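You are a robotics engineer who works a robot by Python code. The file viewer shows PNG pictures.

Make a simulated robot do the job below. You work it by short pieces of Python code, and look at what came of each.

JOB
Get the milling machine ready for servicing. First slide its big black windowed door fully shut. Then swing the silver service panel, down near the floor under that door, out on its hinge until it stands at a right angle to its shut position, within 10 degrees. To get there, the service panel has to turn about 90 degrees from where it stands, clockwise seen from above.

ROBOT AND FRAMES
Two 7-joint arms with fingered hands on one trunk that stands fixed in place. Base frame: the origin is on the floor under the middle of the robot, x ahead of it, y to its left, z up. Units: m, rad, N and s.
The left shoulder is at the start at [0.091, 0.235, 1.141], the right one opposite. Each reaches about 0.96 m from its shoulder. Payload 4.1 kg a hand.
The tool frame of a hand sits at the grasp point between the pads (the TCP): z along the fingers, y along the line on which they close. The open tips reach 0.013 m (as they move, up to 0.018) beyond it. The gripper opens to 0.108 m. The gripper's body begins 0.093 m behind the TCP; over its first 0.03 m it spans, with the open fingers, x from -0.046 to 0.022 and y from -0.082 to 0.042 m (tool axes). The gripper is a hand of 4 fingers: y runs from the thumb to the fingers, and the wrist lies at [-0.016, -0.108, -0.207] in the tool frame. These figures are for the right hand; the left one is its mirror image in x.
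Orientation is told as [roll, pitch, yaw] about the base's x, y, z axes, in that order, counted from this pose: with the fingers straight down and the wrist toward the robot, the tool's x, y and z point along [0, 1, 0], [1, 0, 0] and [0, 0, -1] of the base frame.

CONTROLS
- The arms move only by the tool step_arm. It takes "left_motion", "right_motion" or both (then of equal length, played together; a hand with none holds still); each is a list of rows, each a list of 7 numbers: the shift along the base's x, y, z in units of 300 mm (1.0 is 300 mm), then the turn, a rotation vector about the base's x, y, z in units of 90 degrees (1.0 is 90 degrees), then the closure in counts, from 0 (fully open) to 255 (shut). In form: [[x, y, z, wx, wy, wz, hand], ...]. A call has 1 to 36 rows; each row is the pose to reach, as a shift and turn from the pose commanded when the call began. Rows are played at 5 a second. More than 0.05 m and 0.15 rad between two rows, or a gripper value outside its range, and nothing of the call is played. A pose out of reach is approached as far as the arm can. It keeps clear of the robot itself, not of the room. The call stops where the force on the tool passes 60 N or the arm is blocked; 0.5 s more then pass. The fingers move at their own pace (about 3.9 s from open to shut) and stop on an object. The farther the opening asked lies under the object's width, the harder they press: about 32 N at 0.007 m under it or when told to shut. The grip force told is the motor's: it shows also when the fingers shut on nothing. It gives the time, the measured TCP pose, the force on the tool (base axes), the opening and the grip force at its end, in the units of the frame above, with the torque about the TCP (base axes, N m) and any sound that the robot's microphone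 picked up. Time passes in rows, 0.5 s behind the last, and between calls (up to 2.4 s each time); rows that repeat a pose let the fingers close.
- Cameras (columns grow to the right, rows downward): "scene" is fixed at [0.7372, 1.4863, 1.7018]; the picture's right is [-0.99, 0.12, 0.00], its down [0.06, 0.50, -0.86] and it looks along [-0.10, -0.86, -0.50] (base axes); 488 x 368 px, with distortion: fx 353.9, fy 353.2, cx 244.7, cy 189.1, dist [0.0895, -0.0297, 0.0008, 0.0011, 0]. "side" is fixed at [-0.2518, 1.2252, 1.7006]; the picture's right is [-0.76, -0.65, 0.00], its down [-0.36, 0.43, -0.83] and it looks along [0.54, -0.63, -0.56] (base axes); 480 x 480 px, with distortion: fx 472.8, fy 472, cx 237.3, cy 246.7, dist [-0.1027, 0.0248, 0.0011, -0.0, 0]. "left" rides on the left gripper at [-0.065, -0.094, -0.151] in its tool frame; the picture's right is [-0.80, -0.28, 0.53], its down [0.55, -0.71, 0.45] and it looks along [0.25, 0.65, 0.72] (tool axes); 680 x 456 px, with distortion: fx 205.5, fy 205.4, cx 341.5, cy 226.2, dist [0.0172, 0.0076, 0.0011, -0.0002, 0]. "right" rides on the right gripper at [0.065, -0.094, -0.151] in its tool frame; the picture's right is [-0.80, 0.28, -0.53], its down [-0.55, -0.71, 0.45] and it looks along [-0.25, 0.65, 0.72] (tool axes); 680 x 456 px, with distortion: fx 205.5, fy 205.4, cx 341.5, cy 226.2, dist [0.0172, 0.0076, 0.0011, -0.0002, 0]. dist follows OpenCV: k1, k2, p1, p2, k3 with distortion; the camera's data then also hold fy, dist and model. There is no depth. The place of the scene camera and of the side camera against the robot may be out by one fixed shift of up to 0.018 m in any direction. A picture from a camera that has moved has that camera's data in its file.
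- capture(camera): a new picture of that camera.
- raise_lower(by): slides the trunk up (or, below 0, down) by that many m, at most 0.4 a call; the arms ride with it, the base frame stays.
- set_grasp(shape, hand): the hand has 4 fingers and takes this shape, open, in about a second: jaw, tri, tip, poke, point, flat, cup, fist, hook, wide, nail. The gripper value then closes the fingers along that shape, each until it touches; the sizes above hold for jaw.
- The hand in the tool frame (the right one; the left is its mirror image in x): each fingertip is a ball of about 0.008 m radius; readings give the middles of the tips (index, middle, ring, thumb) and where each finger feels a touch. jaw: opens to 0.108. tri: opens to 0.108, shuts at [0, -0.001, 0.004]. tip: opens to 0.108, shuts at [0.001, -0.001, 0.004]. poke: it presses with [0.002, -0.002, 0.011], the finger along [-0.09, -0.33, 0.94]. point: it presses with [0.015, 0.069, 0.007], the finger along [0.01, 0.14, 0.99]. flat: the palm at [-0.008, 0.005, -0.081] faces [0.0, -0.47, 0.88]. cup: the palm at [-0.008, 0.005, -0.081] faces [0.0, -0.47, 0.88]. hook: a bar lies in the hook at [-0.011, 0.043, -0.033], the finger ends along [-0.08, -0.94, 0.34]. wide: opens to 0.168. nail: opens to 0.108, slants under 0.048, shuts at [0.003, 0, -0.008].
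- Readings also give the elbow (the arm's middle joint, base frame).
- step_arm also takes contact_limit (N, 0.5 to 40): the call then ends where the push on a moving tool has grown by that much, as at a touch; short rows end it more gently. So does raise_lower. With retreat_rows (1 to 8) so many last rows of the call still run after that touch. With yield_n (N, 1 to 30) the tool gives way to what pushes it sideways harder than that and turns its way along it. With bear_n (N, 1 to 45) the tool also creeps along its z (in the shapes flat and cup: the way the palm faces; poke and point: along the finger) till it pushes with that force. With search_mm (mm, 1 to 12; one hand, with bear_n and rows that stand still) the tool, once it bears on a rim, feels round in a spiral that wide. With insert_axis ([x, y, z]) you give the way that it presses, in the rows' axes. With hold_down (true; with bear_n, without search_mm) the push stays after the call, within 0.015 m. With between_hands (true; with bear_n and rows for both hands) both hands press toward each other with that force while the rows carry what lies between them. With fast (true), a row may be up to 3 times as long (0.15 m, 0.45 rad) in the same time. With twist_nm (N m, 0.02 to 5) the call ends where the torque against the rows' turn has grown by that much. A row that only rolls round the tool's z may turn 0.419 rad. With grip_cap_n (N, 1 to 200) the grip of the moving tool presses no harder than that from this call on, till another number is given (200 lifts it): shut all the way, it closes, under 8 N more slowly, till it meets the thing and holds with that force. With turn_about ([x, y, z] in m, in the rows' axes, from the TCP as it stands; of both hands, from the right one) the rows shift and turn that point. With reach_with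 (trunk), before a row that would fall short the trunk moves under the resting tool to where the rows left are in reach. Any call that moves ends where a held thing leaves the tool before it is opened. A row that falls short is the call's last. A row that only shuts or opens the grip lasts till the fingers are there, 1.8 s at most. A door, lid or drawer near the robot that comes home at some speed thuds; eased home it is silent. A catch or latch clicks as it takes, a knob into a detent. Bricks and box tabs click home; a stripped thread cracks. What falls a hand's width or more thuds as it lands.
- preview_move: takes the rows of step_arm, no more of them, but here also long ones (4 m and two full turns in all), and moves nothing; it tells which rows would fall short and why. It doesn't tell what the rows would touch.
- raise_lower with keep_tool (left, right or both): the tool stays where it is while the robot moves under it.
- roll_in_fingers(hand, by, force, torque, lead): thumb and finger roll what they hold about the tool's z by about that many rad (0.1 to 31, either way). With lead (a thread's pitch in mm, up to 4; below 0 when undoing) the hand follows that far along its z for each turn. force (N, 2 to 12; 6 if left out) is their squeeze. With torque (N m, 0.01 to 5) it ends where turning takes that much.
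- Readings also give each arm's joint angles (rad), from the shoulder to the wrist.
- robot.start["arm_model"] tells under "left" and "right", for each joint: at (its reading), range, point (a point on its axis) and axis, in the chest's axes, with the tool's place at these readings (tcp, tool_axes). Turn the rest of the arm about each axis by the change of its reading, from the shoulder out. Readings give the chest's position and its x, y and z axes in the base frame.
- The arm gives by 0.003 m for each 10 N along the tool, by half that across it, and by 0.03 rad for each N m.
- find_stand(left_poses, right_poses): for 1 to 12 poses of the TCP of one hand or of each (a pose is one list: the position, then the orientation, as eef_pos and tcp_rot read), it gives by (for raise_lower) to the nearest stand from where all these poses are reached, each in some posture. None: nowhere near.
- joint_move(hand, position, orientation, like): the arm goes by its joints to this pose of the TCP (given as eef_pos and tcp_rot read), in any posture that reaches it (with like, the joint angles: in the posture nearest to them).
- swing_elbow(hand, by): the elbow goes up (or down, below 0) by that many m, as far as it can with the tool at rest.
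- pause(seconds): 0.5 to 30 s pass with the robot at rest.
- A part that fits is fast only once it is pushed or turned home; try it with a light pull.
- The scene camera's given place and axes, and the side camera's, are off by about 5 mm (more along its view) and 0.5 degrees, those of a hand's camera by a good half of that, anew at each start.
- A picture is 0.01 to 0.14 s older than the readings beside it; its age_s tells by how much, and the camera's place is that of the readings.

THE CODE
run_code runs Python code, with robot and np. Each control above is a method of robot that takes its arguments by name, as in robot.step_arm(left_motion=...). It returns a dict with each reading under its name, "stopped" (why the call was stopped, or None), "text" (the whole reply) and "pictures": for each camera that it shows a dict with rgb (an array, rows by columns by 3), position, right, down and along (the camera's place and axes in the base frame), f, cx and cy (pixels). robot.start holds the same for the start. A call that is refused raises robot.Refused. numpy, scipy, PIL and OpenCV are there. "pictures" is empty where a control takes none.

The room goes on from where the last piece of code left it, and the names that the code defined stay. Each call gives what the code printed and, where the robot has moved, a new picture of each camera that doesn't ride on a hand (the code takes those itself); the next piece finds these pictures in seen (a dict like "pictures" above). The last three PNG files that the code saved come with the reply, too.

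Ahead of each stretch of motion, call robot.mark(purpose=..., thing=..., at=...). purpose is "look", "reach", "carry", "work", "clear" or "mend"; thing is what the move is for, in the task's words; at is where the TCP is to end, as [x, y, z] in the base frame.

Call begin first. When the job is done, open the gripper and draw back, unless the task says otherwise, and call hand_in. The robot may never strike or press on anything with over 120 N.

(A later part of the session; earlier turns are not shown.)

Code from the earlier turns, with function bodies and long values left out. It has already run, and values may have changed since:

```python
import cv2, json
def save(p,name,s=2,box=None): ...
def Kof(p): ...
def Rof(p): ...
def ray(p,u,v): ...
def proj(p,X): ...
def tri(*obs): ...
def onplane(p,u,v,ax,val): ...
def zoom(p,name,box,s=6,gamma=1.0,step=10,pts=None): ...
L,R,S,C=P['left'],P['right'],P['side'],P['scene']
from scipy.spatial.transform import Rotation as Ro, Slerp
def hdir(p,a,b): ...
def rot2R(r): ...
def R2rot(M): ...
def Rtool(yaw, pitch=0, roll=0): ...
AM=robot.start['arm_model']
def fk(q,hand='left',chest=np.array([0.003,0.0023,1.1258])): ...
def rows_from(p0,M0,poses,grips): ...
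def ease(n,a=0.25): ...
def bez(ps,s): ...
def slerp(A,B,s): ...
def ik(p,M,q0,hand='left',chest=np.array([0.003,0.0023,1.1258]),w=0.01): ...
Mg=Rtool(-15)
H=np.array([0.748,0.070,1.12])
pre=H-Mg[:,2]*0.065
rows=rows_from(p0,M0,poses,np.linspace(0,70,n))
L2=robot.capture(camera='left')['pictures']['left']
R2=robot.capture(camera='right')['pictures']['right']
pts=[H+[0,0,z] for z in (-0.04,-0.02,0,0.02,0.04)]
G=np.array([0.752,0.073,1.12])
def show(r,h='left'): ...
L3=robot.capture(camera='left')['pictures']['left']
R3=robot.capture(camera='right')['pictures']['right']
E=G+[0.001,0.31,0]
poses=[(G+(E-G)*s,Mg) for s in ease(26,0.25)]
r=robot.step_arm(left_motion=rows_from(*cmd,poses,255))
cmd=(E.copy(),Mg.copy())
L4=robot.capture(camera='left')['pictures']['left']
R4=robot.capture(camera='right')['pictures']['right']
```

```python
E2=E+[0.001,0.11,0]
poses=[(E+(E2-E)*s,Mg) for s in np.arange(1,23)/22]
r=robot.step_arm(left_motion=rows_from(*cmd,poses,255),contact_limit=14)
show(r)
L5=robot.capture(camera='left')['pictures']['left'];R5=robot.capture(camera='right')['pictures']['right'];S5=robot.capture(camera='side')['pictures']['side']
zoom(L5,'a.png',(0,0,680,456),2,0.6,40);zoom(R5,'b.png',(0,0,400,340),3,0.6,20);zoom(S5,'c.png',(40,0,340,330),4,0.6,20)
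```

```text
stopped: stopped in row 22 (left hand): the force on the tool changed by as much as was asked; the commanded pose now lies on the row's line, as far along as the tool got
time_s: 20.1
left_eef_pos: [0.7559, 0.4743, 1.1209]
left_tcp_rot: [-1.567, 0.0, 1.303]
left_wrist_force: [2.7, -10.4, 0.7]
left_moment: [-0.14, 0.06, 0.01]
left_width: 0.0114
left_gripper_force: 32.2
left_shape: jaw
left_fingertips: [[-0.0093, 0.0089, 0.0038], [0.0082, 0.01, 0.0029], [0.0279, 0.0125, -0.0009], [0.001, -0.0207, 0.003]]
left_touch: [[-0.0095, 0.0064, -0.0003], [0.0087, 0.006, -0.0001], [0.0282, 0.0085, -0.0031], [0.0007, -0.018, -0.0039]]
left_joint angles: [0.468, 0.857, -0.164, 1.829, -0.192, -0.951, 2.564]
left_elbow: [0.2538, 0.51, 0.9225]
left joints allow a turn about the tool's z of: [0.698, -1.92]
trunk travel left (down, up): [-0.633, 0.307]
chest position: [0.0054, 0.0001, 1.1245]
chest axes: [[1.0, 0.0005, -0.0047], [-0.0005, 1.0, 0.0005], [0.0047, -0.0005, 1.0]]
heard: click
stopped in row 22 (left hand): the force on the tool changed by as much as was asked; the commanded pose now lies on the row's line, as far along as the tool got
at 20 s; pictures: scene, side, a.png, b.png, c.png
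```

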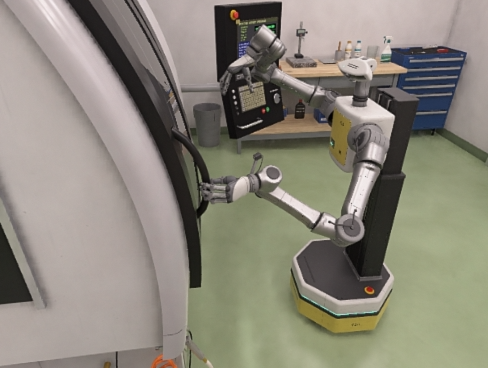

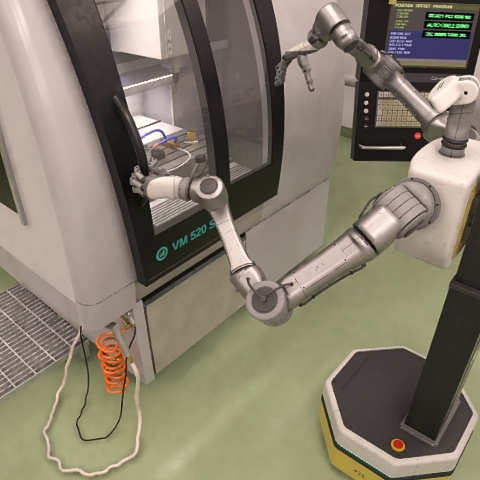

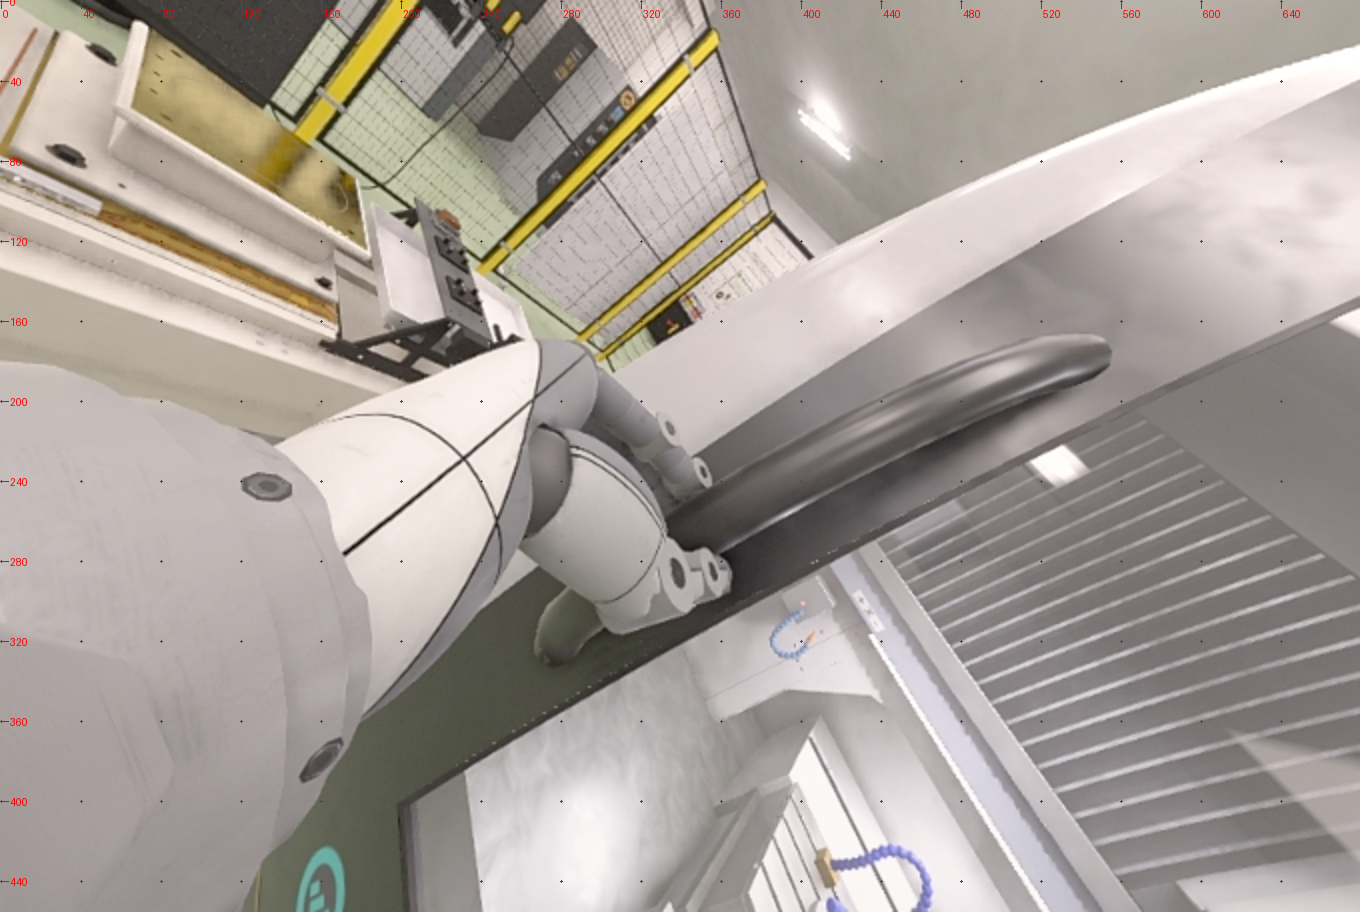

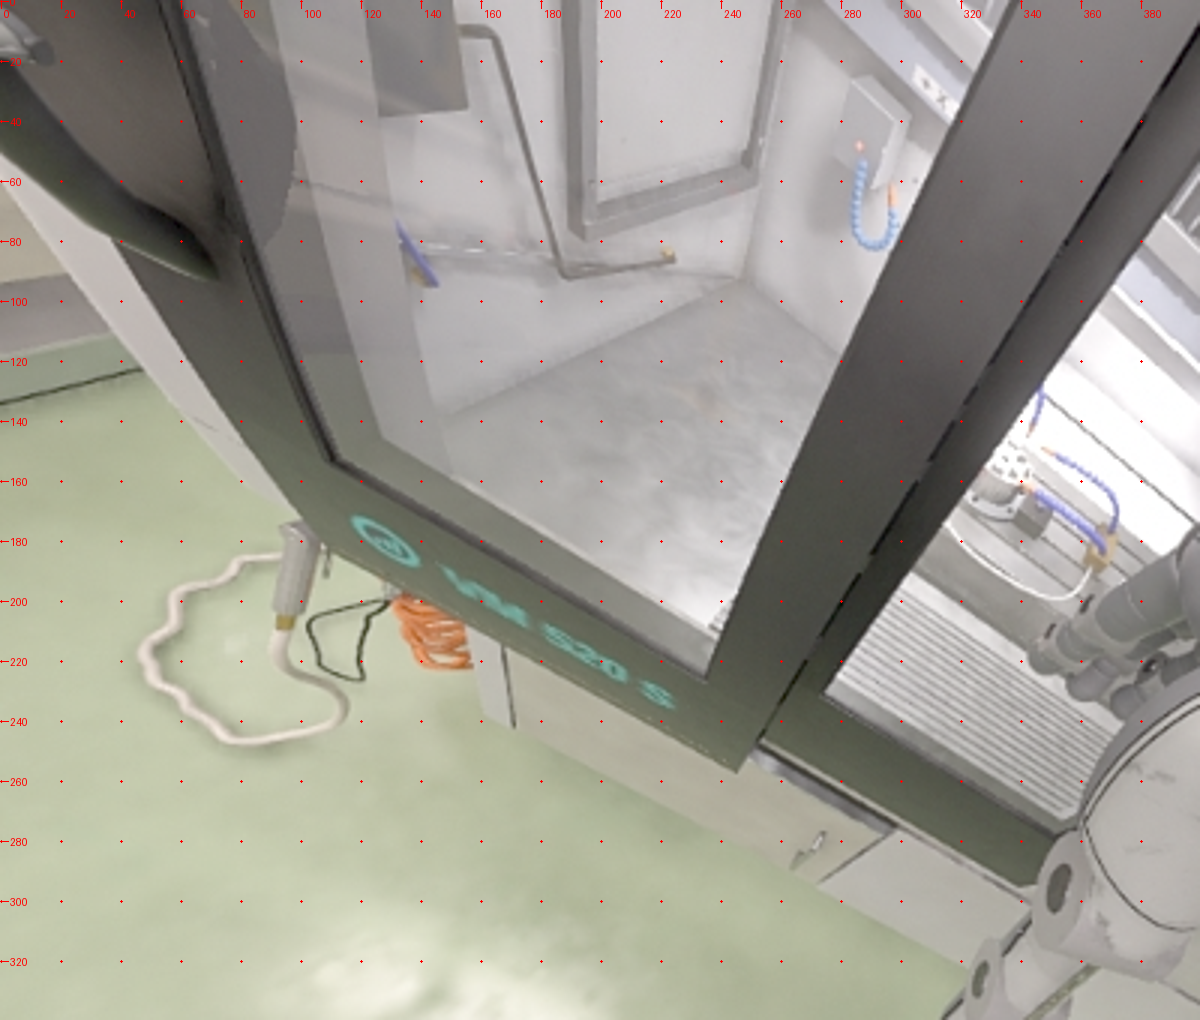

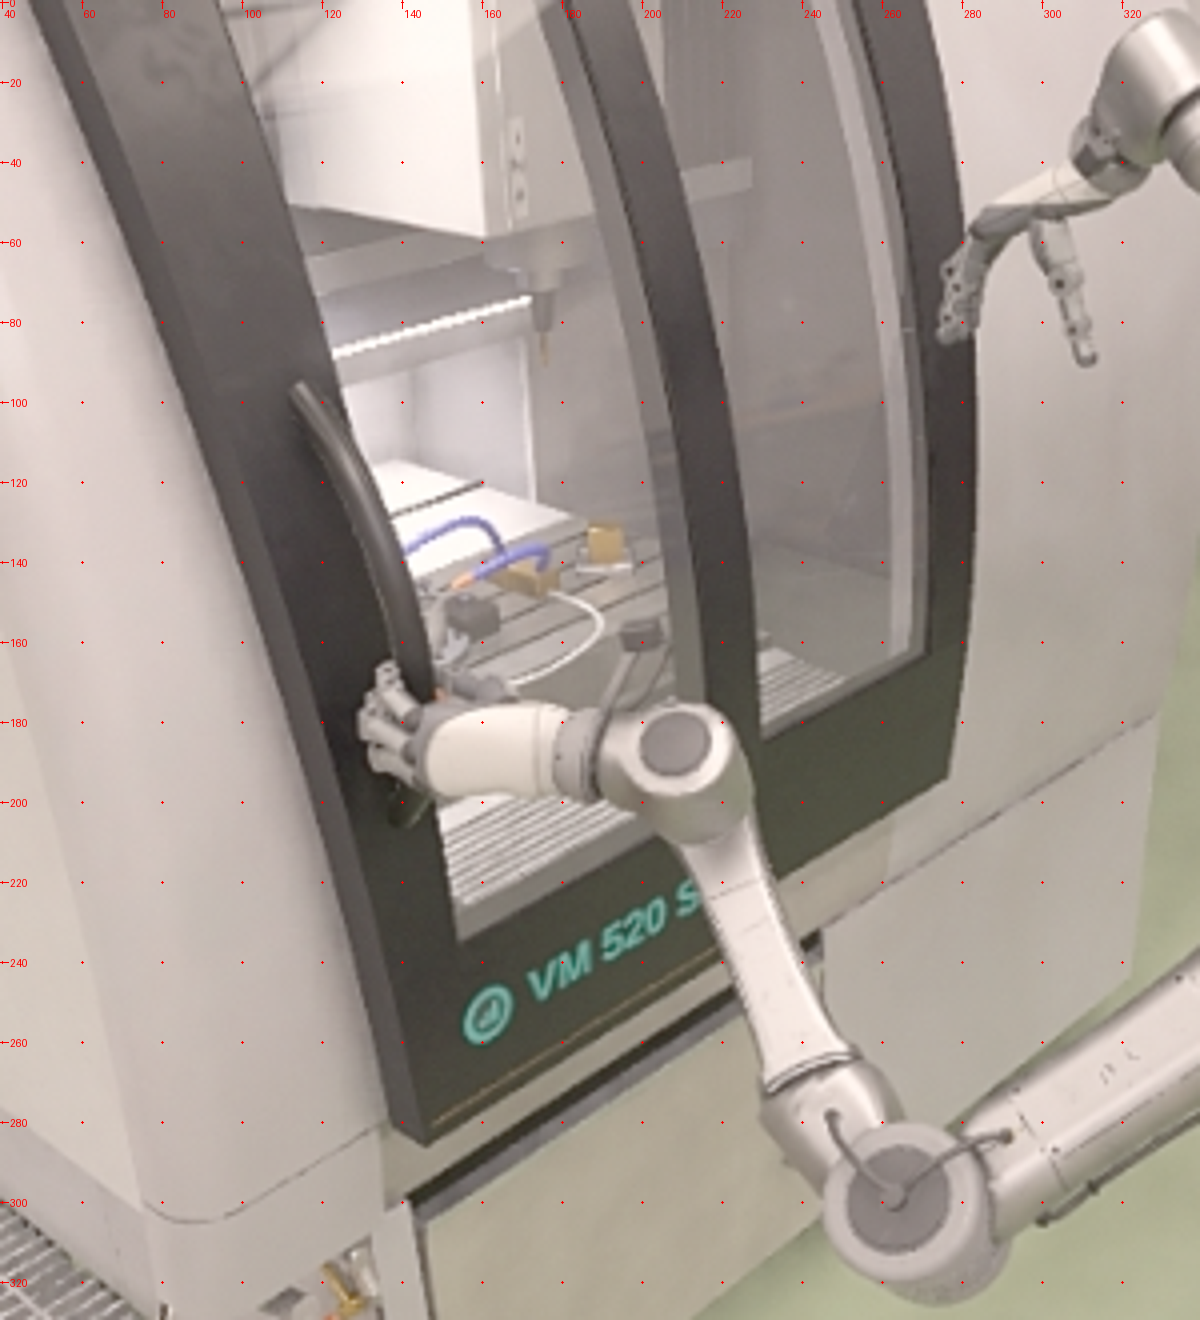

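```python
last=r
print('estop',tri((S,398,444),(C,369.5,291)))
print('htop',tri((L,524.6,207.5),(R,269.8,283),(S,241,269.3)),'hbot',tri((L,521.7,221),(R,263.7,288),(S,240.5,291.5)))
print('htop root',tri((L,517.7,202.3),(R,273.7,277.5),(S,235.5,266)))
print(tri((L,524.6,207.5),(R,269.8,283)),tri((L,517.7,202.3),(R,273.7,277.5)))
hinge=np.array([0.895,0.425,0]);B0=np.array([0.857,-0.098,0.34])
def arc(a,B=None,h=None):
    B=B0 if B is None else B;h=hinge if h is None else h
    return h+Ro.from_euler('z',-a,degrees=True).apply(B-h)
for rel0,rel1 in [(-25,-25),(-25,0),(-25,15),(-15,-15),(-15,10)]:
    ps=[[*map(float,arc(a)),*map(float,R2rot(Rtool(-a+rel0+(rel1-rel0)*a/90)))] for a in range(0,91,10)]
    print(rel0,rel1,robot.find_stand(left_poses=ps)['text'])
for d,rel0,rel1 in [(0.5,-25,0),(0.55,-20,0),(0.52,-25,-25)]:
    ch=np.array([0.005,0,1.1245-d]);q=np.array([0.8,0.2,-0.7,1.0,-0.7,-1.0,2.6]);print(d,rel0,rel1)
    for a in range(0,91,5):
        q,e=ik(arc(a),Rtool(-a+rel0+(rel1-rel0)*a/90),q,chest=ch);pts=fk(q,chest=ch)[2]
        if a%10==0: print(a,q.round(2),round(e,4),pts[3].round(2),pts[5].round(2))
```

```text
estop (array([-0.0782,  0.1897,  0.2778]), [0.0072, 0.0072])
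htop (array([ 0.8525, -0.0935,  0.4083]), [0.0045, 0.002, 0.0043]) hbot (array([ 0.8582, -0.096 ,  0.2736]), [0.0039, 0.0046, 0.0052])
htop root (array([ 0.8864, -0.0952,  0.4091]), [0.0062, 0.0024, 0.0041])
(array([ 0.8607, -0.0969,  0.39  ]), [0.0001, 0.0001]) (array([ 0.8981, -0.1006,  0.3829]), [0.0018, 0.0018])
-25 -25 by: None
-25 0 by: None
-25 15 by: None
-15 -15 by: None
-15 10 by: None
0.5 -25 0
0 [ 0.73 -0.33 -0.15  0.8  -1.51 -0.69  3.  ] 0.0577 [0.31 0.08 0.36] [ 0.6  -0.08  0.38]
10 [ 0.44 -0.31 -0.28  1.1  -1.57 -0.59  3.  ] 0.0209 [0.24 0.1  0.31] [ 0.53 -0.06  0.35]
20 [ 0.17 -0.22 -0.41  1.41 -1.53 -0.45  2.96] 0.0002 [0.16 0.14 0.26] [ 0.45 -0.01  0.32]
30 [-0.02 -0.04 -0.54  1.73 -1.22 -0.39  2.72] 0.0005 [0.09 0.21 0.24] [0.38 0.07 0.32]
40 [-0.15  0.23 -0.6   1.96 -1.04 -0.33  2.7 ] 0.0001 [0.04 0.31 0.25] [0.32 0.15 0.32]
50 [-0.32  0.43 -0.48  2.09 -0.95 -0.1   2.76] 0.0001 [-0.03  0.38  0.28] [0.28 0.25 0.32]
60 [-0.47  0.55 -0.26  2.1  -0.81  0.23  2.75] 0.0002 [-0.08  0.42  0.32] [0.25 0.35 0.32]
70 [-0.55  0.67 -0.06  1.99 -0.63  0.57  2.73] 0.0001 [-0.1   0.46  0.36] [0.23 0.46 0.32]
80 [-0.53  0.8   0.05  1.77 -0.49  0.9   2.71] 0.0001 [-0.08  0.5   0.39] [0.24 0.56 0.32]
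90 [-0.42  0.94  0.05  1.44 -0.39  1.24  2.69] 0.0002 [-0.03  0.54  0.42] [0.26 0.67 0.32]
0.55 -20 0
0 [ 0.8  -0.35 -0.16  0.78 -1.5  -0.83  3.  ] 0.0449 [0.33 0.07 0.33] [ 0.61 -0.11  0.36]
10 [ 0.5  -0.34 -0.3   1.11 -1.57 -0.72  3.  ] 0.0042 [0.25 0.09 0.27] [ 0.53 -0.08  0.33]
20 [ 0.19 -0.29 -0.43  1.5  -1.39 -0.56  2.73] 0.0004 [0.16 0.11 0.22] [ 0.45 -0.02  0.32]
30 [ 0.01 -0.08 -0.59  1.85 -1.06 -0.56  2.49] 0.0004 [0.1  0.19 0.2 ] [0.38 0.05 0.32]
40 [-0.12  0.21 -0.65  2.12 -0.84 -0.53  2.45] 0.0002 [0.05 0.3  0.2 ] [0.32 0.14 0.32]
50 [-0.27  0.49 -0.56  2.27 -0.71 -0.34  2.52] 0.0001 [-0.01  0.4   0.24] [0.27 0.24 0.32]
60 [-0.46  0.69 -0.33  2.28 -0.56 -0.    2.58] 0.0002 [-0.07  0.46  0.3 ] [0.24 0.34 0.32]
70 [-0.59  0.83 -0.1   2.16 -0.4   0.39  2.6 ] 0.0002 [-0.1   0.51  0.36] [0.23 0.45 0.32]
80 [-0.62  0.98  0.03  1.92 -0.27  0.76  2.61] 0.0001 [-0.09  0.54  0.4 ] [0.24 0.56 0.32]
90 [-0.52  1.11  0.02  1.58 -0.18  1.14  2.62] 0.0002 [-0.04  0.57  0.43] [0.26 0.67 0.32]
0.52 -25 -25
0 [ 0.75 -0.33 -0.16  0.8  -1.51 -0.71  3.  ] 0.0495 [0.32 0.08 0.35] [ 0.61 -0.09  0.37]
10 [ 0.44 -0.3  -0.27  1.13 -1.57 -0.53  3.  ] 0.0096 [0.24 0.1  0.29] [ 0.53 -0.05  0.33]
20 [ 0.19 -0.18 -0.44  1.49 -1.27 -0.4   2.73] 0.0008 [0.17 0.15 0.24] [0.46 0.02 0.32]
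30 [ 0.07  0.14 -0.64  1.82 -0.91 -0.43  2.6 ] 0.0003 [0.13 0.27 0.23] [0.39 0.1  0.32]
40 [-0.04  0.43 -0.66  2.03 -0.77 -0.3   2.64] 0.0001 [0.08 0.38 0.25] [0.34 0.19 0.32]
50 [-0.19  0.66 -0.53  2.11 -0.67  0.    2.68] 0.0001 [0.02 0.46 0.29] [0.31 0.29 0.32]
60 [-0.33  0.82 -0.35  2.06 -0.53  0.38  2.68] 0.0001 [-0.02  0.51  0.35] [0.3  0.39 0.32]
70 [-0.39  0.97 -0.22  1.89 -0.39  0.78  2.65] 0.0001 [-0.02  0.55  0.4 ] [0.3  0.5  0.32]
80 [-0.33  1.1  -0.21  1.62 -0.31  1.19  2.63] 0.0002 [0.   0.57 0.43] [0.32 0.6  0.32]
90 [-0.12  1.16 -0.32  1.22 -0.3   1.62  2.61] 0.0003 [0.07 0.59 0.44] [0.36 0.7  0.32]
at 20 s; pictures: scene, side
```

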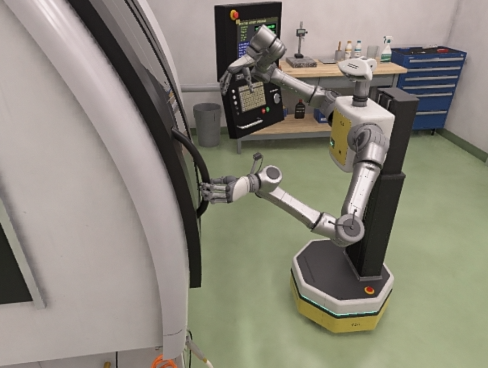

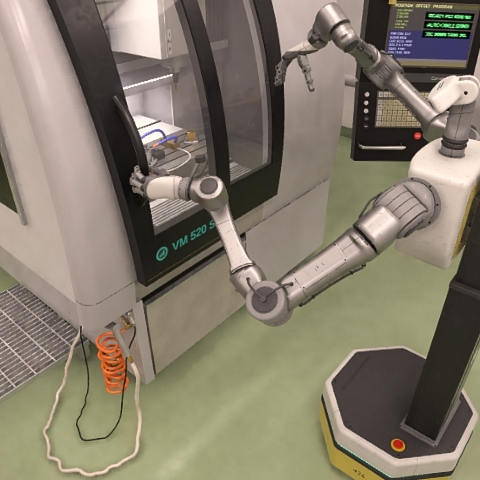

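```python
def pose6(p,M): return [*map(float,p),*map(float,R2rot(M))]
import time
t=time.time()
for hand in ('left','right'):
  for roll in (0,180):
    for rel in (-35,-20,0,20):
        out=[]
        for a in (0,20,45,70,90):
            out.append(robot.find_stand(**{hand+'_poses':[pose6(arc(a),Rtool(-a+rel,0,roll))]})['by'])
        print(hand,roll,rel,out)
print(time.time()-t)
```

```text
left 0 -35 [-0.6, -0.5, -0.3, -0.4, -0.6]
left 0 -20 [-0.6, -0.4, -0.3, -0.4, -0.6]
left 0 0 [None, -0.5, -0.3, -0.3, -0.5]
left 0 20 [None, -0.5, -0.3, -0.3, -0.4]
left 180 -35 [None, -0.6, -0.5, -0.5, None]
left 180 -20 [-0.6, -0.5, -0.4, -0.5, None]
left 180 0 [-0.6, -0.5, -0.4, -0.4, None]
left 180 20 [-0.6, -0.4, -0.3, -0.4, -0.6]
right 0 -35 [-0.6, -0.5, None, None, None]
right 0 -20 [-0.6, -0.4, None, None, None]
right 0 0 [-0.6, -0.4, -0.4, None, None]
right 0 20 [-0.6, -0.4, -0.4, None, None]
right 180 -35 [None, None, None, None, None]
right 180 -20 [None, None, None, None, None]
right 180 0 [-0.6, -0.6, None, None, None]
right 180 20 [-0.6, -0.5, None, None, None]
8.953160524368286
at 20 s; pictures: scene, side
```

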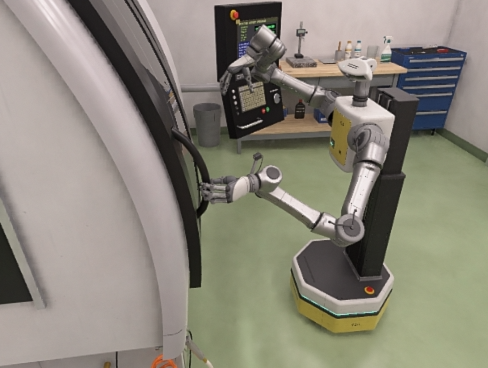

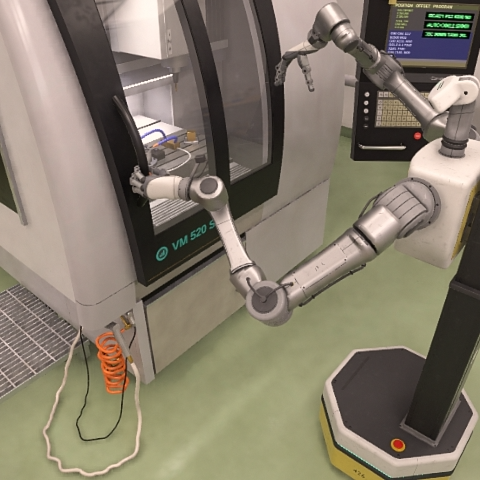

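```python
Bz=np.array([0.857,-0.098,0.35])
for anchor,nm in [(pose6(arc(0,Bz),Rtool(-25)),'.6'),(pose6(arc(90,Bz),Rtool(-90)),'.5'),(pose6(arc(90,Bz),Rtool(-70)),'.4')]:
  print(nm,robot.find_stand(left_poses=[anchor])['by'])
  for rel in (-35,-20,0,20):
    out=[]
    for a in range(10,91,10):
        out.append(robot.find_stand(left_poses=[anchor,pose6(arc(a,Bz),Rtool(-a+rel))])['by'])
    print(rel,out)
```

```text
.6 -0.6
-35 [-0.6, -0.6, -0.6, -0.6, -0.6, -0.6, -0.6, -0.6, -0.6]
-20 [-0.6, None, -0.6, -0.6, -0.6, -0.6, -0.6, -0.6, -0.6]
0 [None, None, None, -0.6, None, -0.6, -0.6, -0.6, -0.6]
20 [None, None, None, None, None, None, -0.6, -0.6, -0.6]
.5 -0.5
-35 [-0.6, -0.5, -0.5, -0.5, -0.5, -0.5, -0.5, -0.5, -0.6]
-20 [-0.6, -0.4, -0.6, -0.5, -0.5, -0.5, -0.5, -0.5, -0.6]
0 [None, -0.5, -0.4, -0.6, -0.4, -0.5, -0.5, -0.5, -0.5]
20 [None, -0.5, -0.4, -0.4, -0.4, -0.4, -0.5, -0.5, -0.5]
.4 -0.4
-35 [-0.6, -0.4, -0.4, -0.4, -0.4, -0.4, -0.4, -0.5, -0.6]
-20 [-0.6, -0.4, -0.4, -0.4, -0.4, -0.4, -0.4, -0.4, -0.6]
0 [None, -0.5, -0.4, -0.4, -0.4, -0.4, -0.4, -0.4, -0.5]
20 [None, -0.5, -0.4, -0.4, -0.4, -0.4, -0.4, -0.4, -0.4]
at 20 s; pictures: scene, side
```

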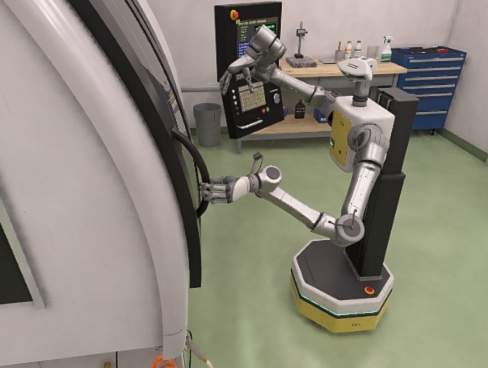

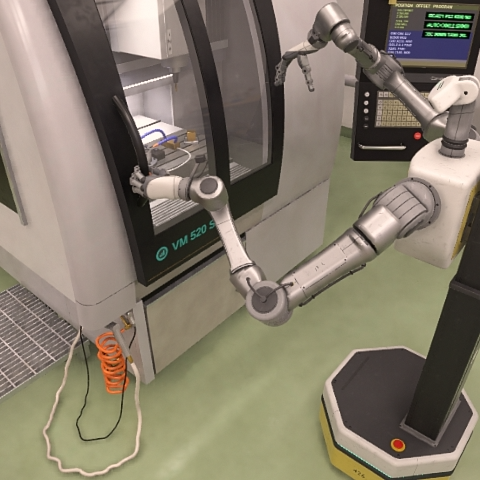

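```python
rng=np.random.default_rng(0)
rg=np.array(AM['left']['range'])
def fkJ(q,chest):
    m=AM['left'];Rm=np.eye(3);t=np.zeros(3);pts=[];ax=[]
    for i in range(7):
        p=np.array(m['point'][i]);a=np.array(m['axis'][i]);a=a/np.linalg.norm(a)
        pts.append(Rm@p+t+chest);ax.append(Rm@a)
        Ri=cv2.Rodrigues(a*(q[i]-m['at'][i]))[0]
        t=t+Rm@(p-Ri@p);Rm=Rm@Ri
    tcp=Rm@np.array(m['tcp'])+t+chest;pts=np.array(pts);ax=np.array(ax)
    J=np.r_[np.cross(ax,tcp-pts).T,ax.T]
    return tcp,Rm@np.array(m['tool_axes']).T,pts,J
def ikf(p,M,q,chest,it=60):
    q=q.copy()
    for k in range(it):
        a,B,pts,J=fkJ(q,chest);e=np.r_[p-a,Ro.from_matrix(M@B.T).as_rotvec()]
        if np.linalg.norm(e)<1e-4: return q,True,pts
        dq=J.T@np.linalg.solve(J@J.T+1e-4*np.eye(6),e);s=np.abs(dq).max()
        q=q+dq*min(1,0.4/s)
    return q,False,pts
def sols(p,M,ch,n=60):
    out=[]
    for k in range(n):
        q,ok,pts=ikf(p,M,rng.uniform(rg[:,0],rg[:,1]),ch)
        q=(q+np.pi)%(2*np.pi)-np.pi
        if ok and (q>rg[:,0]).all() and (q<rg[:,1]).all(): out.append((q,pts))
    return sorted(out,key=lambda s:(s[0][5]>0,s[1][3][2]))
ch=np.array([0.005,0,1.1245-0.6])
for a in (0,20,45,70,90):
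    ss=sols(arc(a,Bz),Rtool(-a-30),ch);print(a,len(ss),ss[0][1][5].round(2) if ss else '')
    for q,pts in ss[::max(1,len(ss)//12)]: print('  ',q.round(2),pts[3].round(2))
```

```text
0 18 [ 0.62 -0.09  0.33]
   [ 1.02  0.03 -1.01  0.87 -0.76 -1.05 -3.  ] [0.41 0.17 0.33]
   [ 1.09  0.09 -1.2   0.9  -0.59 -1.12 -2.91] [0.42 0.18 0.35]
   [ 1.12  0.11 -1.26  0.91 -0.54 -1.14 -2.88] [0.43 0.18 0.36]
   [ 1.15  0.13 -1.34  0.93 -0.48 -1.17 -2.84] [0.43 0.19 0.37]
   [ 1.2   0.15 -1.44  0.94 -0.39 -1.2  -2.79] [0.44 0.19 0.39]
   [ 1.23  0.16 -1.51  0.96 -0.33 -1.22 -2.75] [0.45 0.19 0.4 ]
   [ 1.32  0.18 -1.69  0.99 -0.19 -1.25 -2.64] [0.46 0.19 0.43]
   [ 1.32  0.18 -1.69  0.99 -0.18 -1.25 -2.64] [0.46 0.19 0.43]
   [ 1.48  0.18 -1.97  1.04  0.04 -1.28 -2.45] [0.47 0.17 0.48]
   [ 0.8  -0.27 -0.12  1.22  2.09  0.71 -0.68] [0.34 0.1  0.28]
   [ 0.78 -0.35  0.02  1.23  2.02  0.62 -0.75] [0.32 0.07 0.28]
   [ 1.04  0.08 -0.77  1.17  2.49  1.11 -0.25] [0.42 0.19 0.35]
   [ 1.18  0.16 -1.02  1.14  2.68  1.21 -0.07] [0.44 0.2  0.39]
   [ 1.18  0.16 -1.03  1.14  2.68  1.21 -0.06] [0.44 0.2  0.39]
   [ 1.21  0.17 -1.08  1.13  2.72  1.22 -0.03] [0.45 0.2  0.4 ]
   [ 1.31  0.19 -1.24  1.1   2.84  1.26  0.09] [0.46 0.19 0.44]
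   [ 1.77 -0.   -2.2   0.92 -2.66  1.17  0.71] [0.45 0.08 0.56]
   [ 1.85 -0.12 -2.48  0.87 -2.42  1.07  0.84] [0.43 0.04 0.57]
20 11 [0.46 0.04 0.33]
   [ 0.29 -0.14 -0.51  1.74 -0.7  -0.61  2.21] [0.2  0.16 0.17]
   [ 0.24 -0.28 -0.41  1.76 -0.62 -0.55  1.97] [0.18 0.12 0.18]
   [ 0.62  0.36 -0.99  1.76 -0.74 -0.98  2.95] [0.32 0.32 0.24]
   [ 0.63  0.37 -1.    1.76 -0.74 -0.99  2.96] [0.32 0.32 0.24]
   [ 0.95  0.56 -1.41  1.79 -0.62 -1.22 -2.94] [0.4  0.36 0.35]
   [ 1.34  0.59 -1.88  1.82 -0.44 -1.42 -2.53] [0.45 0.34 0.47]
   [ 1.41  0.58 -1.97  1.83 -0.4  -1.45 -2.46] [0.46 0.33 0.5 ]
   [ 1.62  0.5  -2.23  1.85 -0.26 -1.52 -2.2 ] [0.47 0.28 0.56]
   [ 1.73  0.44 -2.36  1.86 -0.18 -1.55 -2.06] [0.47 0.25 0.6 ]
   [ 0.7   0.45 -0.8   1.98  2.72  1.07 -0.48] [0.35 0.35 0.28]
   [ 1.06  0.6  -1.22  1.98  2.77  1.3  -0.05] [0.42 0.37 0.4 ]
45 24 [0.34 0.25 0.33]
   [-0.12 -0.05 -0.12  2.5   0.71 -1.    1.07] [0.06 0.22 0.14]
   [-0.04  0.54 -0.51  2.42  0.15 -0.5   1.88] [0.08 0.42 0.19]
   [ 0.37  1.08 -1.02  2.22 -1.04 -0.51 -2.79] [0.2  0.56 0.35]
   [ 0.8   1.21 -1.54  2.22 -1.16 -0.79 -2.47] [0.27 0.56 0.45]
   [ 1.42  1.1  -2.3   2.21 -1.15 -1.22 -2.2 ] [0.37 0.5  0.56]
   [ 1.6   0.96 -2.55  2.21 -1.1  -1.41 -2.09] [0.41 0.45 0.6 ]
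   [-0.08  0.19  0.02  2.19 -2.01  0.76 -2.32] [0.07 0.31 0.15]
   [-0.05 -0.27  0.32  2.19 -2.05  1.19 -2.63] [0.08 0.14 0.15]
   [-0.02 -0.39  0.41  2.2  -2.08  1.3  -2.7 ] [0.09 0.11 0.17]
   [-0.04  0.48 -0.14  2.2  -2.1   0.52 -2.03] [0.09 0.41 0.18]
   [-0.01  0.56 -0.18  2.21 -2.16  0.46 -1.9 ] [0.1  0.44 0.2 ]
   [-0.01  0.58 -0.19  2.21 -2.18  0.45 -1.87] [0.1  0.44 0.2 ]
70 26 [0.32 0.5  0.33]
   [ 0.05  0.11  0.87  2.3   1.89 -1.81  0.88] [0.11 0.3  0.15]
   [-0.36  0.87  0.37  2.24  2.33 -0.92  0.43] [-0.02  0.54  0.3 ]
   [ 0.18  1.73 -0.79  2.02 -2.6  -0.86 -0.87] [0.11 0.62 0.57]
   [ 1.09  1.74 -1.84  1.99 -2.44 -0.98 -1.06] [0.16 0.61 0.61]
   [ 1.43  1.69 -2.27  1.97 -2.36 -1.05 -1.15] [0.18 0.6  0.62]
   [ 0.03  0.17  0.72  1.91 -1.36  1.74 -2.66] [0.11 0.32 0.15]
   [-0.22  0.56  0.33  1.92 -1.04  1.25 -2.86] [0.02 0.45 0.21]
   [-0.23  0.59  0.3   1.92 -1.01  1.21 -2.89] [0.01 0.46 0.22]
   [-0.37  1.03 -0.04  2.   -0.49  0.83  2.94] [-0.01  0.56  0.34]
   [-0.39  1.36 -0.28  2.11  0.06  0.71  2.42] [0.02 0.61 0.44]
   [-0.31  1.56 -0.49  2.18  0.41  0.73  2.08] [0.05 0.62 0.51]
   [-0.04  1.71 -0.85  2.23  0.63  0.81  1.87] [0.09 0.62 0.56]
   [ 1.22  1.76 -2.28  2.27  0.79  0.97  1.64] [0.15 0.61 0.61]
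90 14 [0.38 0.7  0.33]
   [ 0.    0.77  0.69  1.57  2.41 -1.94  0.5 ] [0.1  0.52 0.27]
   [-0.02  0.81  0.65  1.56  2.43 -1.91  0.46] [0.09 0.53 0.27]
   [ 0.97  1.67 -1.7   1.37 -2.81 -1.68 -0.69] [0.18 0.61 0.58]
   [ 1.18  1.64 -1.99  1.35 -2.75 -1.71 -0.76] [0.19 0.6  0.59]
   [ 1.33  1.6  -2.21  1.33 -2.69 -1.73 -0.81] [0.21 0.59 0.6 ]
   [ 1.44  1.55 -2.42  1.31 -2.62 -1.77 -0.88] [0.23 0.58 0.61]
   [-0.11  1.06  0.07  1.31 -0.52  1.75  2.98] [0.07 0.57 0.34]
   [-0.14  1.16 -0.06  1.33 -0.39  1.69  2.86] [0.07 0.59 0.37]
   [-0.14  1.17 -0.07  1.33 -0.38  1.69  2.86] [0.07 0.59 0.37]
   [-0.13  1.36 -0.34  1.38 -0.15  1.62  2.65] [0.07 0.61 0.44]
   [ 0.14  1.61 -0.94  1.46  0.14  1.61  2.35] [0.11 0.62 0.52]
   [ 0.23  1.64 -1.08  1.47  0.18  1.61  2.3 ] [0.12 0.62 0.53]
   [ 0.97  1.68 -2.04  1.51  0.34  1.66  2.09] [0.16 0.61 0.58]
   [ 1.28  1.63 -2.46  1.52  0.41  1.7   1.99] [0.19 0.6  0.6 ]
at 20 s; pictures: none, as the robot has not moved
```

```python
def selfmotion(p,M,q,ch,step=0.06,n=70):
    q,ok,pts=ikf(p,M,q,ch);res=[]
    if not ok: return q,res
    for sg in (1,-1):
        qq=q.copy();prev=None;lst=[]
        for k in range(n):
            J=fkJ(qq,ch)[3];nv=np.linalg.svd(J)[2][-1]
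            if prev is None: nv=nv*sg*np.sign(nv[2]+1e-9)
            elif nv@prev<0: nv=-nv
            prev=nv;qq,ok,pts=ikf(p,M,qq+step*nv,ch);lst.append((qq.copy(),pts))
        res=lst[::-1] if sg==1 else res+lst
    return q,[(a,b) for a,b in res if (a>rg[:,0]+.05).all() and (a<rg[:,1]-.05).all()]
for d,pitch,rel0,rel1 in [(0.55,20,-25,-25),(0.55,30,-25,-25),(0.5,30,-25,-10)]:
    ch=np.array([0.005,0,1.1245-d]);q=np.array([1.0,0.0,-0.8,1.0,-0.7,-1.0,2.7]);print(d,pitch,rel0,rel1)
    for a in range(0,91,10):
        q,res=selfmotion(arc(a,Bz),Rtool(-a+rel0+(rel1-rel0)*a/90,pitch),q,ch,0.1,30)
        if res:
            hi=max(res,key=lambda s:s[1][3][2]);lo=min(res,key=lambda s:s[1][3][2])
            q=min(res,key=lambda s:abs(s[1][3][2]-0.45))[0]
            print(a,len(res),'hi',hi[0].round(2),hi[1][3].round(2),'lo',lo[1][3].round(2),'w',hi[1][5].round(2))
        else: print(a,'none',q.round(2))
```

```text
0.55 20 -25 -25
0 12 hi [ 1.06 -0.02 -1.    0.86 -0.41 -1.2   2.92] [0.41 0.14 0.39] lo [0.35 0.07 0.36] w [ 0.63 -0.11  0.41]
10 16 hi [ 0.99  0.27 -1.24  1.45 -0.28 -1.37  2.94] [0.41 0.25 0.38] lo [0.28 0.11 0.28] w [ 0.54 -0.06  0.41]
20 19 hi [ 0.92  0.48 -1.33  1.84 -0.31 -1.38  2.94] [0.4  0.34 0.38] lo [0.22 0.15 0.23] w [0.46 0.01 0.41]
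30 23 hi [ 0.76  0.68 -1.32  2.13 -0.4  -1.27  2.86] [0.35 0.42 0.37] lo [0.16 0.21 0.2 ] w [0.4  0.09 0.41]
40 29 hi [ 0.69  0.98 -1.39  2.32 -0.52 -1.04  2.95] [0.29 0.51 0.42] lo [0.09 0.24 0.19] w [0.35 0.18 0.41]
50 11 hi [ 0.32  1.23 -1.07  2.38 -0.62 -0.57  2.92] [0.17 0.58 0.44] lo [0.11 0.54 0.34] w [0.31 0.28 0.41]
60 15 hi [-0.22  1.28 -0.48  2.32 -0.43 -0.02  2.66] [0.04 0.6  0.45] lo [0.03 0.59 0.44] w [0.3  0.39 0.41]
70 41 hi [ 0.88  1.85 -1.86  2.39  0.93  0.57  1.36] [0.11 0.61 0.67] lo [-0.02  0.58  0.43] w [0.3  0.49 0.41]
80 35 hi [ 0.69  1.86 -1.72  2.02  0.42  0.94  1.8 ] [0.1  0.61 0.67] lo [-0.01  0.57  0.39] w [0.32 0.59 0.41]
90 40 hi [ 1.09  1.76 -2.17  1.61  0.28  1.35  1.88] [0.14 0.61 0.65] lo [0.07 0.54 0.33] w [0.36 0.69 0.41]
0.55 30 -25 -25
0 17 hi [ 1.26  0.09 -1.34  0.95  0.09 -1.32  2.93] [0.44 0.16 0.46] lo [0.37 0.06 0.38] w [ 0.64 -0.12  0.44]
10 19 hi [ 1.17  0.33 -1.39  1.51  0.03 -1.46  2.94] [0.45 0.26 0.44] lo [0.3  0.1  0.29] w [ 0.55 -0.06  0.44]
20 21 hi [ 1.03  0.5  -1.36  1.89 -0.08 -1.48  2.84] [0.42 0.34 0.42] lo [0.24 0.15 0.24] w [0.47 0.   0.44]
30 25 hi [ 1.03  0.75 -1.52  2.2  -0.15 -1.41  2.93] [0.4  0.42 0.45] lo [0.18 0.18 0.21] w [0.4  0.08 0.44]
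40 30 hi [ 0.88  1.   -1.52  2.4  -0.3  -1.18  2.85] [0.33 0.51 0.46] lo [0.12 0.22 0.2 ] w [0.35 0.17 0.44]
50 none [ 0.66  1.33 -1.42  2.47 -0.48 -0.76  2.87]
60 8 hi [-0.03  1.5  -0.68  2.37 -0.6  -0.16  2.88] [0.09 0.62 0.53] lo [0.07 0.61 0.5 ] w [0.3  0.37 0.44]
70 32 hi [-0.11  1.91 -0.73  2.46  1.09  0.36  1.23] [0.09 0.61 0.68] lo [-0.    0.61  0.49] w [0.3  0.48 0.44]
80 22 hi [-1.03  1.89  0.1   2.02  0.37  0.78  1.83] [0.08 0.61 0.68] lo [-0.02  0.58  0.41] w [0.32 0.58 0.44]
90 40 hi [ 0.86  1.85 -1.83  1.68  0.16  1.2   1.9 ] [0.11 0.61 0.67] lo [0.08 0.53 0.33] w [0.35 0.68 0.44]
0.5 30 -25 -10
0 16 hi [ 1.17  0.01 -1.27  0.81 -0.05 -1.23  2.93] [0.42 0.14 0.47] lo [0.36 0.06 0.43] w [ 0.64 -0.12  0.44]
10 18 hi [ 1.07  0.26 -1.36  1.4  -0.08 -1.43  2.94] [0.43 0.24 0.45] lo [0.29 0.1  0.33] w [ 0.55 -0.07  0.44]
20 20 hi [ 0.91  0.42 -1.35  1.78 -0.2  -1.48  2.85] [0.4  0.32 0.42] lo [0.22 0.14 0.28] w [ 0.47 -0.01  0.44]
30 24 hi [ 0.91  0.66 -1.51  2.1  -0.25 -1.46  2.93] [0.38 0.4  0.45] lo [0.15 0.2  0.25] w [0.4  0.07 0.44]
40 29 hi [ 0.76  0.89 -1.53  2.31 -0.41 -1.3   2.88] [0.32 0.49 0.46] lo [0.08 0.23 0.24] w [0.34 0.15 0.44]
50 12 hi [ 0.52  1.18 -1.41  2.42 -0.58 -0.96  2.86] [0.22 0.57 0.49] lo [0.11 0.52 0.36] w [0.3  0.25 0.44]
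60 11 hi [-0.05  1.38 -0.82  2.36 -0.7  -0.4   2.88] [0.08 0.61 0.53] lo [0.02 0.58 0.46] w [0.27 0.35 0.44]
70 24 hi [-0.58  1.36 -0.24  2.38  0.35 -0.01  1.75] [-0.02  0.61  0.56] lo [-0.03  0.59  0.52] w [0.26 0.46 0.44]
80 35 hi [-0.14  1.9  -0.93  2.22  0.85  0.63  1.36] [0.08 0.61 0.72] lo [-0.06  0.55  0.44] w [0.27 0.56 0.44]
90 38 hi [ 0.27  1.85 -1.37  1.81  0.43  0.98  1.72] [0.09 0.61 0.71] lo [0.02 0.51 0.35] w [0.3  0.67 0.44]
at 20 s; pictures: none, as the robot has not moved
```

```python
print('pendant handle',tri((S,361,147),(C,240.5,126.5)),tri((S,405,148),(C,261,120.5)),tri((S,361,147),(R,407,428)))
print('pendant corner',tri((S,354,160),(R,400,393)))
print(fk(last['right_joint angles'],'right')[2].round(3))
pc=np.array([0.754,0.477,1.12]);Mc=Mg.copy()
Mp=Rtool(-27,20);D=0.55
Pw=np.array([0.857,-0.098,0.345])-0.165*Mp[:,2]+[0,0,D];print(Pw)
back=pc-Mc[:,2]*0.06
dense=[pc+(back-pc)*s for s in np.linspace(0,1,30)[:-1]]+[bez([back,back-Mc[:,2]*0.05,[0.65,0.40,1.07],[0.68,0.15,1.0],Pw],s) for s in np.linspace(0,1,300)]
def resample(dense,ss):
    dense=np.array(dense);l=np.r_[0,np.cumsum(np.linalg.norm(np.diff(dense,axis=0),axis=1))]
    return [np.array([np.interp(s*l[-1],l,dense[:,i]) for i in range(3)]) for s in ss],l[-1]
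ss=ease(24,0.3);ps,Ln=resample(dense,ss)
poses=[(p,slerp(Mc,Mp,np.clip((s-0.1)/0.9,0,1))) for p,s in zip(ps,ss)]
for p,M in poses[:10]: print(p.round(3))
print(robot.preview_move(left_motion=rows_from(pc,Mc,poses,130))['text'])
zoom(R5,'a.png',(340,300,680,456),3,0.6,20)
```

```text
pendant handle (array([ 0.5316, -0.4747,  0.9729]), [0.0034, 0.0034]) (array([ 0.3923, -0.5943,  0.9663]), [0.0008, 0.0008]) (array([ 0.5253, -0.4554,  0.9755]), [0.0026, 0.0026])
pendant corner (array([ 0.5932, -0.5374,  0.8699]), [0.0088, 0.0088])
[[ 0.069 -0.165  1.126]
 [ 0.089 -0.23   1.153]
 [ 0.188 -0.27   1.195]
 [ 0.423 -0.336  1.311]
 [ 0.442 -0.243  1.368]
 [ 0.473 -0.051  1.497]
 [ 0.507 -0.051  1.453]]
[ 0.71885008 -0.0276091   0.95143332]
[0.751 0.478 1.12 ]
[0.744 0.48  1.12 ]
[0.731 0.483 1.12 ]
[0.714 0.488 1.12 ]
[0.691 0.493 1.12 ]
[0.671 0.479 1.111]
[0.663 0.448 1.098]
[0.662 0.413 1.085]
[0.662 0.378 1.073]
[0.664 0.342 1.061]
every row is in reach
left fingertips at the last pose, as now bent (base frame): [[0.729, -0.022, 0.961], [0.723, -0.018, 0.943], [0.715, -0.011, 0.927], [0.711, -0.047, 0.951]]
at 20 s; pictures: scene, side, a.png
```

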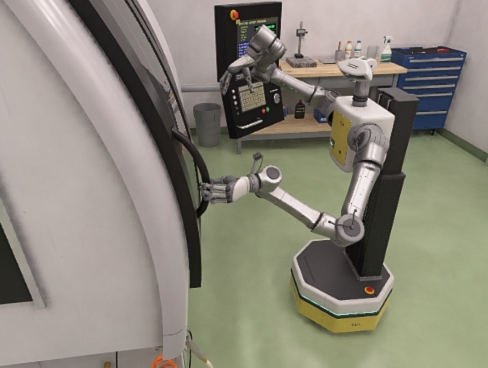

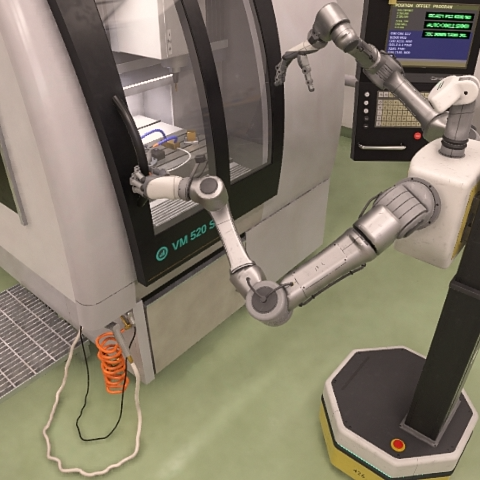

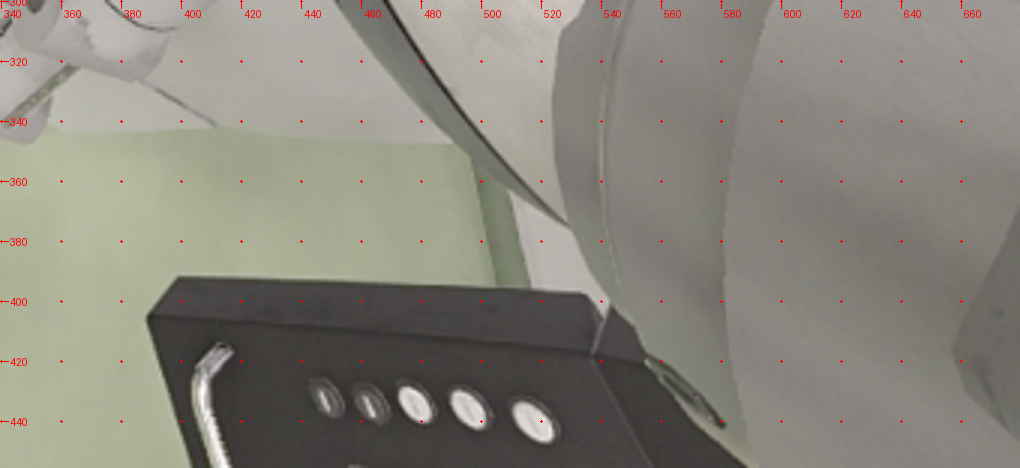

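```python
back=pc-Mc[:,2]*0.07
robot.mark(purpose="clear",thing="handle of the big black windowed door",at=[float(x) for x in back])
poses=[(pc,Mc)]+[(pc+(back-pc)*s,Mc) for s in ease(6,0.3)]
r=robot.step_arm(left_motion=rows_from(pc,Mc,poses,125))
show(r)
if r['stopped'] is None:
    p1=np.array(r['left_eef_pos']);M1=rot2R(r['left_tcp_rot'])
    robot.mark(purpose="reach",thing="handle of the silver service panel",at=[0.857,-0.098,0.345])
    ss=ease(18,0.3);ps,Ln=resample([bez([p1,[0.665,0.3,1.04],Pw],s) for s in np.linspace(0,1,200)],ss)
    poses=[(p,slerp(M1,Mp,s)) for p,s in zip(ps,ss)]
    r=robot.step_arm(left_motion=rows_from(p1,M1,poses,np.linspace(125,160,18)))
    show(r)
L6=robot.capture(camera='left')['pictures']['left'];R6=robot.capture(camera='right')['pictures']['right']
zoom(L6,'a.png',(0,0,680,456),2,0.6,40);zoom(R6,'b.png',(0,0,400,340),3,0.6,20)
```

```text
stopped: None
time_s: 25.3
left_eef_pos: [0.6864, 0.496, 1.1213]
left_tcp_rot: [-1.567, 0.002, 1.304]
left_wrist_force: [-0.6, -0.2, -0.9]
left_moment: [-0.02, 0.03, 0.0]
left_width: 0.0554
left_gripper_force: 0.0
left_shape: jaw
left_fingertips: [[-0.0075, 0.0347, 0.0038], [0.0099, 0.0351, 0.0041], [0.0266, 0.0351, -0.0008], [0.0026, -0.0368, 0.0022]]
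left_joint angles: [0.286, 0.923, -0.047, 2.025, -0.14, -0.99, 2.56]
left_elbow: [0.1926, 0.5349, 0.9135]
left joints allow a turn about the tool's z of: [0.873, -1.571]
trunk travel left (down, up): [-0.633, 0.307]
chest position: [0.0046, 0.0027, 1.126]
chest axes: [[1.0, 0.0, -0.0038], [0.0, 1.0, -0.0014], [0.0038, 0.0014, 1.0]]
stopped: None
time_s: 30.1
left_eef_pos: [0.719, -0.0264, 0.9503]
left_tcp_rot: [-1.231, -0.005, 1.106]
left_wrist_force: [0.3, 0.2, 0.4]
left_moment: [0.01, -0.05, 0.0]
left_width: 0.0415
left_gripper_force: 0.0
left_shape: jaw
left_fingertips: [[-0.0083, 0.0279, 0.0041], [0.0094, 0.0286, 0.0037], [0.0263, 0.0303, -0.0003], [0.0023, -0.0282, 0.0038]]
left_joint angles: [0.735, 0.126, -0.873, 1.674, -0.579, -1.541, 2.539]
left_elbow: [0.3516, 0.23, 0.8525]
left joints allow a turn about the tool's z of: [4.363, -0.873]
trunk travel left (down, up): [-0.633, 0.307]
chest position: [0.0056, -0.0005, 1.1253]
chest axes: [[1.0, 0.0, -0.0043], [0.0, 1.0, 0.0005], [0.0043, -0.0005, 1.0]]
at 30 s; pictures: scene, side, a.png, b.png
```

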